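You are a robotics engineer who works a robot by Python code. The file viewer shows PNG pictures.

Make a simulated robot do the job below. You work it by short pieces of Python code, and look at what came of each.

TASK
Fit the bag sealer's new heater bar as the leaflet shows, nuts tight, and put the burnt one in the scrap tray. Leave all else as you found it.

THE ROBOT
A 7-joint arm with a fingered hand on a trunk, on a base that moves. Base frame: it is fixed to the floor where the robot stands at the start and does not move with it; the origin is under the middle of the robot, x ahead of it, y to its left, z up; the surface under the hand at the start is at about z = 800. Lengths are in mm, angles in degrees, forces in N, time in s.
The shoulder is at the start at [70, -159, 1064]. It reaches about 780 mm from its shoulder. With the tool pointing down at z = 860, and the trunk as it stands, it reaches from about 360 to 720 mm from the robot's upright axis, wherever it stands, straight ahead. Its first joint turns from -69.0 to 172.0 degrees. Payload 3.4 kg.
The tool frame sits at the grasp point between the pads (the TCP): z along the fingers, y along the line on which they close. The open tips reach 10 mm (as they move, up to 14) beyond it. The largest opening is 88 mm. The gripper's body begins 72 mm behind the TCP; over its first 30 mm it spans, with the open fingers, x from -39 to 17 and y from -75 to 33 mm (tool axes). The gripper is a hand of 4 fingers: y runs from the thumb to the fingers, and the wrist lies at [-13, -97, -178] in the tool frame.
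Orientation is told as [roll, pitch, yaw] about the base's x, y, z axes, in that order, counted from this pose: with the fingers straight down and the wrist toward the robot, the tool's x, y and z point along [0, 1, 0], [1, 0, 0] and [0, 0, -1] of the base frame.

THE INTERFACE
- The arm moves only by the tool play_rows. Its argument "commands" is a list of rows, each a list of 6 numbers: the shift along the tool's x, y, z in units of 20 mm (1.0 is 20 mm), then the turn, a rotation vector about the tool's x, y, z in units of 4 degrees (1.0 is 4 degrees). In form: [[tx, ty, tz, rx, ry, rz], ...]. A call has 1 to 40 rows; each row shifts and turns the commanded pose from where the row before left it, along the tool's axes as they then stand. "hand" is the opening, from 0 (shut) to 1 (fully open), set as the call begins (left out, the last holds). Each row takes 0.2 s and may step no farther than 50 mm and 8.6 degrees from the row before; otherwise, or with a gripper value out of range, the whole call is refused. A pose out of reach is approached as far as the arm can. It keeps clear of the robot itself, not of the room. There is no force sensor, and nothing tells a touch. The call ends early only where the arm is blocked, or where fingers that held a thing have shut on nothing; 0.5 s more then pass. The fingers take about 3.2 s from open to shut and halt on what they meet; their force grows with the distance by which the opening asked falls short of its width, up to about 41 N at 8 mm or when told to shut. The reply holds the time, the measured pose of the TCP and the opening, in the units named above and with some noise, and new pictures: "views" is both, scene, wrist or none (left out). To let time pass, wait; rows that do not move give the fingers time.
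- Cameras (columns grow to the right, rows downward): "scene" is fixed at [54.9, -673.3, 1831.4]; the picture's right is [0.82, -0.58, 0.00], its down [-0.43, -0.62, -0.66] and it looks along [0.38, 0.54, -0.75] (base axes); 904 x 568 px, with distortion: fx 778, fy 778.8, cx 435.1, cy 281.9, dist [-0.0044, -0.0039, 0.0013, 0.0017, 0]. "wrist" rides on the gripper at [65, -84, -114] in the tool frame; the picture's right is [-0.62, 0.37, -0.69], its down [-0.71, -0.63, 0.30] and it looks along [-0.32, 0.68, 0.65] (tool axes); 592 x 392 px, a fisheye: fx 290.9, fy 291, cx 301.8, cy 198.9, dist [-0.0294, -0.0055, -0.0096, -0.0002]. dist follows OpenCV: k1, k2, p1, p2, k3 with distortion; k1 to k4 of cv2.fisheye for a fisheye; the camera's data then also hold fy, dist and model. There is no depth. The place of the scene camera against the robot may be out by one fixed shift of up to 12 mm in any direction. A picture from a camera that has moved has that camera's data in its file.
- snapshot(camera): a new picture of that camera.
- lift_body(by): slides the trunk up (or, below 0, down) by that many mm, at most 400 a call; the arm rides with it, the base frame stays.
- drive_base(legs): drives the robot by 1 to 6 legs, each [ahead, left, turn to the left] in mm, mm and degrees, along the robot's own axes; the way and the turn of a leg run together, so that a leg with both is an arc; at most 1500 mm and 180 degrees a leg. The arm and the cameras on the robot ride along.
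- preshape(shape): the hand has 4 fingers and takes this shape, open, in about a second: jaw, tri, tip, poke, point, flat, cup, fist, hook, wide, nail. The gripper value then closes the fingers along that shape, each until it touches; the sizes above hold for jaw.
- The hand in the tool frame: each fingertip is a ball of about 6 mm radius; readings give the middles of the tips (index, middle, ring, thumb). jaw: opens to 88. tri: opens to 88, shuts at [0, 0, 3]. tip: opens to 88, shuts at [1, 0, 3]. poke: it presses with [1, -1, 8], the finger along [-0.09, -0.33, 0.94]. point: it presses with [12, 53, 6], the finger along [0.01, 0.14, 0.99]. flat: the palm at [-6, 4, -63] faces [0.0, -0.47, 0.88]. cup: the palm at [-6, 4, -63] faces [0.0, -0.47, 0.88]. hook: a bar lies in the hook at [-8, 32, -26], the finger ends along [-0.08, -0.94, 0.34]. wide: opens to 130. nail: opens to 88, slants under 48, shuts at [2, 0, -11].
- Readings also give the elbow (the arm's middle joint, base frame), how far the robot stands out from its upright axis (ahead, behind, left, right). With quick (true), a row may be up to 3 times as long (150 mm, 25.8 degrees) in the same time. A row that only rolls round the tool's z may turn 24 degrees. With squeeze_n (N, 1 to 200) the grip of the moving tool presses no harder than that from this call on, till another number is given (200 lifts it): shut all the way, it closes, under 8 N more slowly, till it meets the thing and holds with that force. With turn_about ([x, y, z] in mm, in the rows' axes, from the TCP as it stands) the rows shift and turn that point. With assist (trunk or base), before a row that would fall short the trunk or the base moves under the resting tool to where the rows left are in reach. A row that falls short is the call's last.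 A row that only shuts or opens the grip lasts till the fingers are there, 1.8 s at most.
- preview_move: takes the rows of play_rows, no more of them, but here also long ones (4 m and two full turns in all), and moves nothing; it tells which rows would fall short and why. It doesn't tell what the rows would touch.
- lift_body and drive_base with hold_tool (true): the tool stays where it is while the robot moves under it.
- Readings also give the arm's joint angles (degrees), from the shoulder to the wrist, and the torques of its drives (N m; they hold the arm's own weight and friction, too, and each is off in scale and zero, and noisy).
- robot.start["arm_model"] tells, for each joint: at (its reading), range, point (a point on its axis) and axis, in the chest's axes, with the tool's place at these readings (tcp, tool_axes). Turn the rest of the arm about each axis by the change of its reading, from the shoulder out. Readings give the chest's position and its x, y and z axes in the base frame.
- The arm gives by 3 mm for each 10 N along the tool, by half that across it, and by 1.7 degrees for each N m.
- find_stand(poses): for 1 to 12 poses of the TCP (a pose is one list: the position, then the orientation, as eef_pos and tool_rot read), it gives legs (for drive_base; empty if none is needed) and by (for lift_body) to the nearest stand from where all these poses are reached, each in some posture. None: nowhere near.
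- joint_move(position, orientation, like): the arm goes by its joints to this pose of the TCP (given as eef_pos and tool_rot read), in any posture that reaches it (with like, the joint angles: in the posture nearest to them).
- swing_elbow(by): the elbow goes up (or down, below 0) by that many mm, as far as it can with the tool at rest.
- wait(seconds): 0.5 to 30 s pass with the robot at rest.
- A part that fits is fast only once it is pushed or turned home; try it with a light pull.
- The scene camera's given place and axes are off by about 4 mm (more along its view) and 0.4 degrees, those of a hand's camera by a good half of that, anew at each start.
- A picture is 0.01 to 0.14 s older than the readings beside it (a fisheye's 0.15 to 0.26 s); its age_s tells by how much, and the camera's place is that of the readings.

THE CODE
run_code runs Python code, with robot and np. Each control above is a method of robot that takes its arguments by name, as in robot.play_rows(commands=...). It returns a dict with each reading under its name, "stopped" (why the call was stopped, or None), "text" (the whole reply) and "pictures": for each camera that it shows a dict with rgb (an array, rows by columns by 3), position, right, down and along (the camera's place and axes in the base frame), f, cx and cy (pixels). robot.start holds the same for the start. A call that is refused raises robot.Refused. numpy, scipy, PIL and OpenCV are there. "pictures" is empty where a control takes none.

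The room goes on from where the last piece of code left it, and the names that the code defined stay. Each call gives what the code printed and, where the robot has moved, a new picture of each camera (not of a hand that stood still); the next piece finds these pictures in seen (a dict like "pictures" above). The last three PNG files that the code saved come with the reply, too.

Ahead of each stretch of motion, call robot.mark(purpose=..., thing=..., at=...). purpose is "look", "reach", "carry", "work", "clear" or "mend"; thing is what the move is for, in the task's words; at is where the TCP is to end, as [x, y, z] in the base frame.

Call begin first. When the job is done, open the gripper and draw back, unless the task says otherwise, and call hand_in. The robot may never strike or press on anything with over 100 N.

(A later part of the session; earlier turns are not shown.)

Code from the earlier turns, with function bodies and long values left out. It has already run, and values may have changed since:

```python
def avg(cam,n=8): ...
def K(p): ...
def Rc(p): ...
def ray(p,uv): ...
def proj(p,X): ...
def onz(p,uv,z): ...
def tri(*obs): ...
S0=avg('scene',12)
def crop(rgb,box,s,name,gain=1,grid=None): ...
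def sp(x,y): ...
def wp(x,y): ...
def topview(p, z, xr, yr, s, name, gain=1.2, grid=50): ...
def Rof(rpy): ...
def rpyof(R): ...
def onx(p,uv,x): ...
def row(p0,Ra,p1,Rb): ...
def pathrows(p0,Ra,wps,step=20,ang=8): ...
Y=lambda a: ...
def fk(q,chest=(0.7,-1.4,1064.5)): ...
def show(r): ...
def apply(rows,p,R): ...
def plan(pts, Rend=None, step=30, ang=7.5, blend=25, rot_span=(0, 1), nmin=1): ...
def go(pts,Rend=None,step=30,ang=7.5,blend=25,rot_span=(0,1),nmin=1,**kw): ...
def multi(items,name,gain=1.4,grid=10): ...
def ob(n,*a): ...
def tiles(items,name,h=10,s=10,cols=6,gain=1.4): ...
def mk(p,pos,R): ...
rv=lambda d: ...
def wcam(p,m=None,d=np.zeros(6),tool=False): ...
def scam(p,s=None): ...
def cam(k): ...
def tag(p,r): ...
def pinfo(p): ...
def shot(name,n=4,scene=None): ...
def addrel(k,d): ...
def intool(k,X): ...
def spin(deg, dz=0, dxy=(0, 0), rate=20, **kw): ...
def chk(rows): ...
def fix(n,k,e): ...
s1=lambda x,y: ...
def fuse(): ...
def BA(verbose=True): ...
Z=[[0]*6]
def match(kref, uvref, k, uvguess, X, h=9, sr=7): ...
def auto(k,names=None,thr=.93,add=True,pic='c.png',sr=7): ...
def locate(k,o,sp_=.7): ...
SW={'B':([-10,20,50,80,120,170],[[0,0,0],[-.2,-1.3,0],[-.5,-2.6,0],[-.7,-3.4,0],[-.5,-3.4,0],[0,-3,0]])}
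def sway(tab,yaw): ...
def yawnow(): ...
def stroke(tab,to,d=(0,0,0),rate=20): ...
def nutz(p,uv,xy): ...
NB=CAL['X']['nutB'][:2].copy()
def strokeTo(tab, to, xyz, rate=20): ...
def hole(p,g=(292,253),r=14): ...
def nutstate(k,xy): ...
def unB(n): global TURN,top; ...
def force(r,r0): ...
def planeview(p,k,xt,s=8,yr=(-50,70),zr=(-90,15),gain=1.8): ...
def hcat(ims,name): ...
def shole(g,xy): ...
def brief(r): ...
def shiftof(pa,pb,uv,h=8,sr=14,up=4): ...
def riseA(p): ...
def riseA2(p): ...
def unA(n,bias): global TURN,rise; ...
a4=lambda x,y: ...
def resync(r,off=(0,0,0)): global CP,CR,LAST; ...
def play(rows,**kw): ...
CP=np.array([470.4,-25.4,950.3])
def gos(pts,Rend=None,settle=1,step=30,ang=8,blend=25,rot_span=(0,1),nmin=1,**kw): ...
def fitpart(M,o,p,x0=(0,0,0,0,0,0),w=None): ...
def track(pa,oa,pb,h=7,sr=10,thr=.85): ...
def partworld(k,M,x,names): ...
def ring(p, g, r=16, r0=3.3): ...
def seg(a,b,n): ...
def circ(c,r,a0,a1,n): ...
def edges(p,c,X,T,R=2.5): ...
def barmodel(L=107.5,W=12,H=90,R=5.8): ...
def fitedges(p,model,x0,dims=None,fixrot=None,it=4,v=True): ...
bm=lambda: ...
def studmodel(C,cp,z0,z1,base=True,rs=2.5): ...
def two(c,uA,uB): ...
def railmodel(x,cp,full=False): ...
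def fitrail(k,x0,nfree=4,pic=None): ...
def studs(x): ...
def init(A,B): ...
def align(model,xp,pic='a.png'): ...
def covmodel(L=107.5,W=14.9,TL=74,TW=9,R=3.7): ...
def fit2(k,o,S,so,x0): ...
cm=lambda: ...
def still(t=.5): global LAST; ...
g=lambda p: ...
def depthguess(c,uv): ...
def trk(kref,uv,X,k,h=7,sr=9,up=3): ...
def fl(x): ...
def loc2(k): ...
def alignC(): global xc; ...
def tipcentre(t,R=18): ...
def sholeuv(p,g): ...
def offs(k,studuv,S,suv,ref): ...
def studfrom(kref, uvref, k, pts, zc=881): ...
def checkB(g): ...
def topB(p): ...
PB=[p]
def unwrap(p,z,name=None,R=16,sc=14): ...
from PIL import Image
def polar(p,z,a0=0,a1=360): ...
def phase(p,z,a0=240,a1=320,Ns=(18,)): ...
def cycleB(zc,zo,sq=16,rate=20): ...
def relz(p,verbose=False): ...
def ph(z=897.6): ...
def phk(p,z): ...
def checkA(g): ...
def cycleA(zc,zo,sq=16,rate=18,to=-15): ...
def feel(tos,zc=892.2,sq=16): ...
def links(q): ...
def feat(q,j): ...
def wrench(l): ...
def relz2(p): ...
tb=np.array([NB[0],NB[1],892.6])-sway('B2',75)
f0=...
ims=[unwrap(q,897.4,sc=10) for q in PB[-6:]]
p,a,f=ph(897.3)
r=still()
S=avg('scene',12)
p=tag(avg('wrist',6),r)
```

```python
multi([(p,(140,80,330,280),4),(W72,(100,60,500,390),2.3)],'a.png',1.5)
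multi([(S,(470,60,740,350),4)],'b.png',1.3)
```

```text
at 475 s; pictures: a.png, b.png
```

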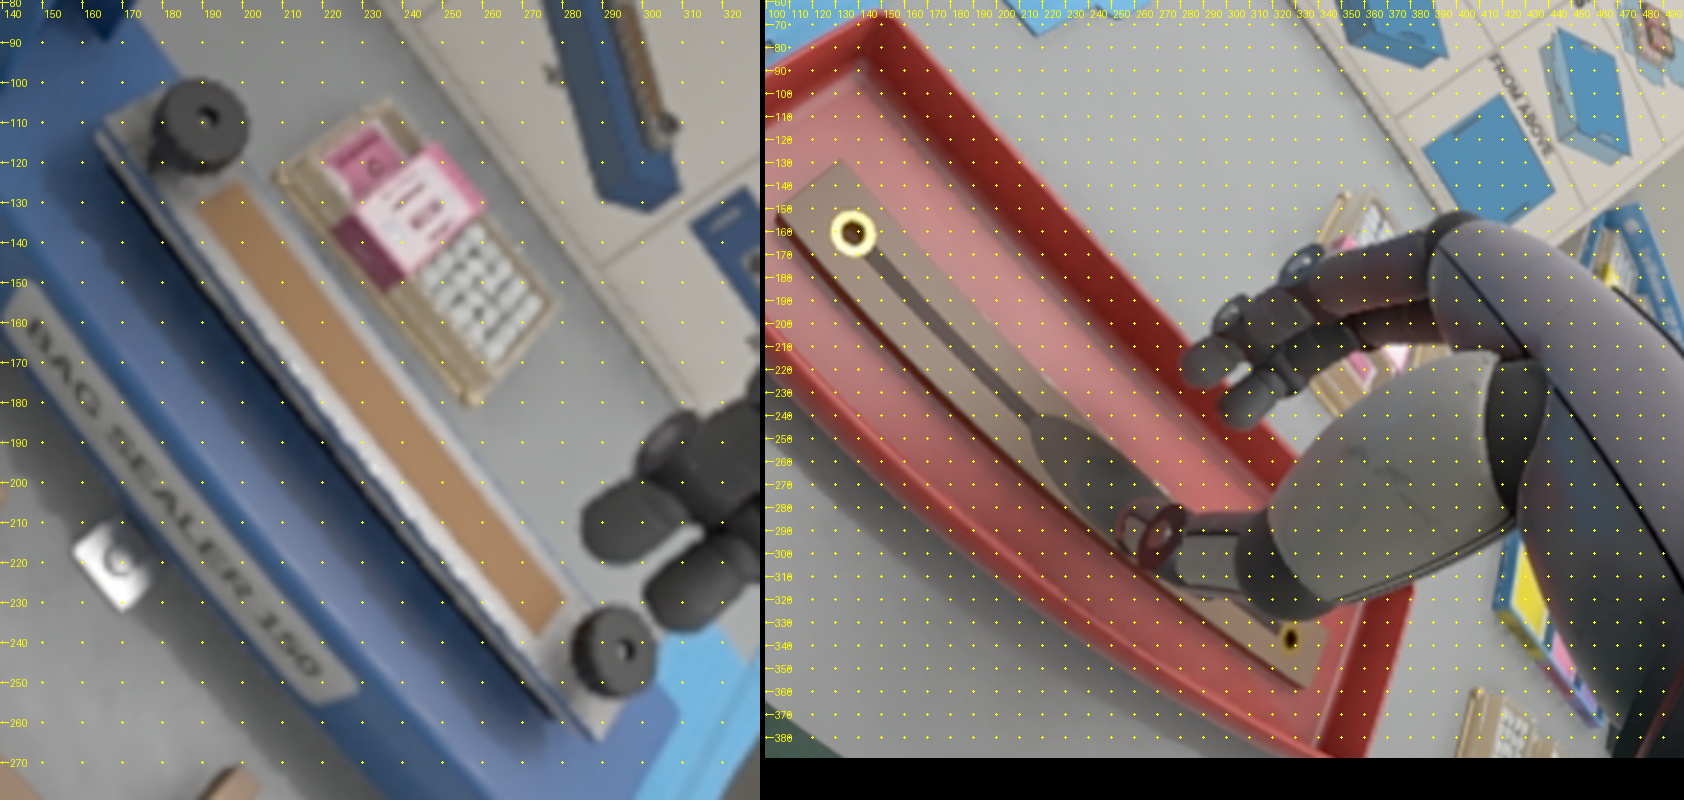

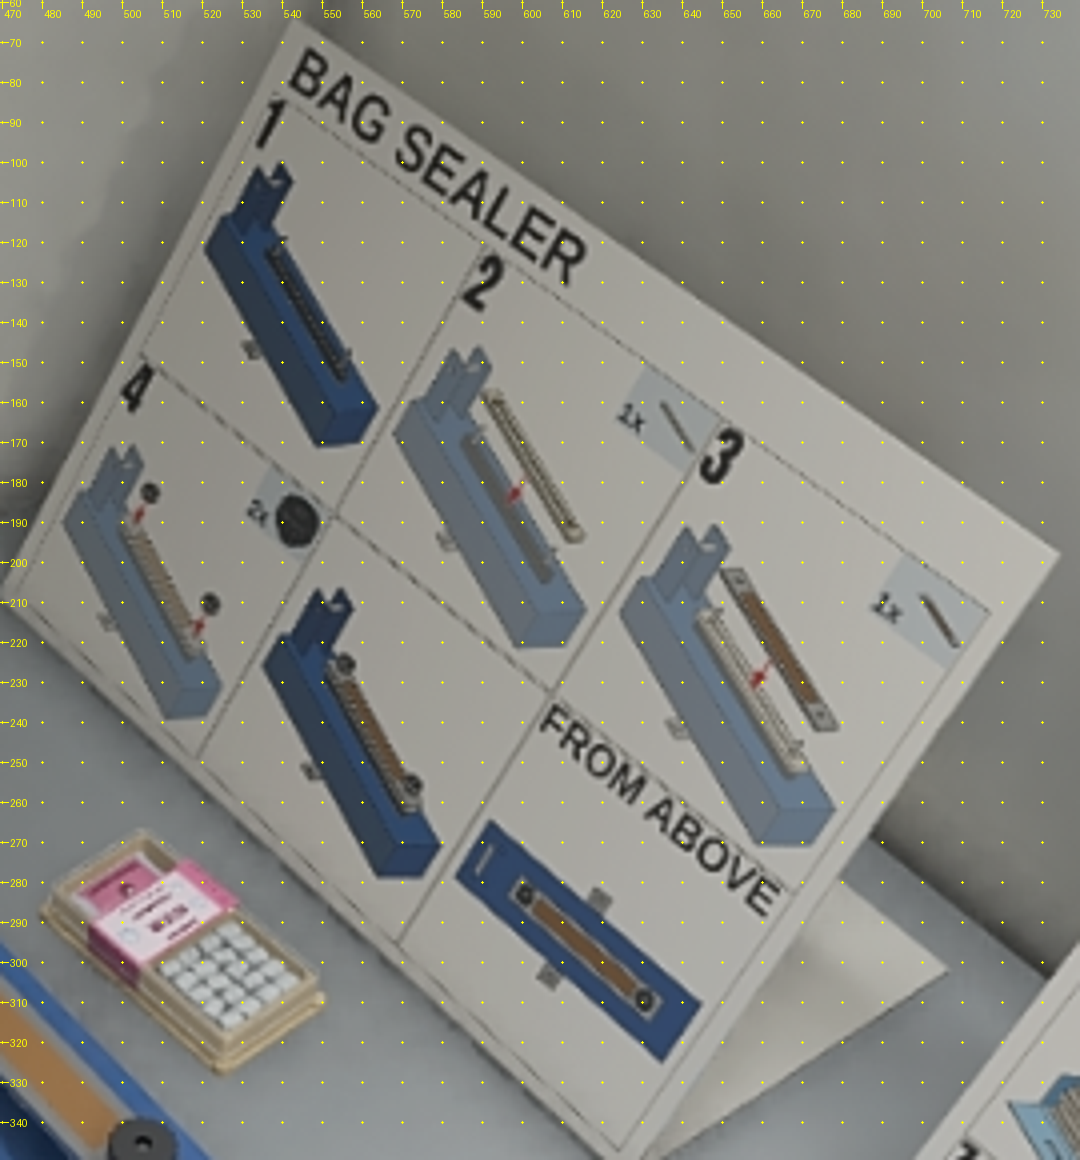

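Request:
hand_in()

```text
Handed in.
```

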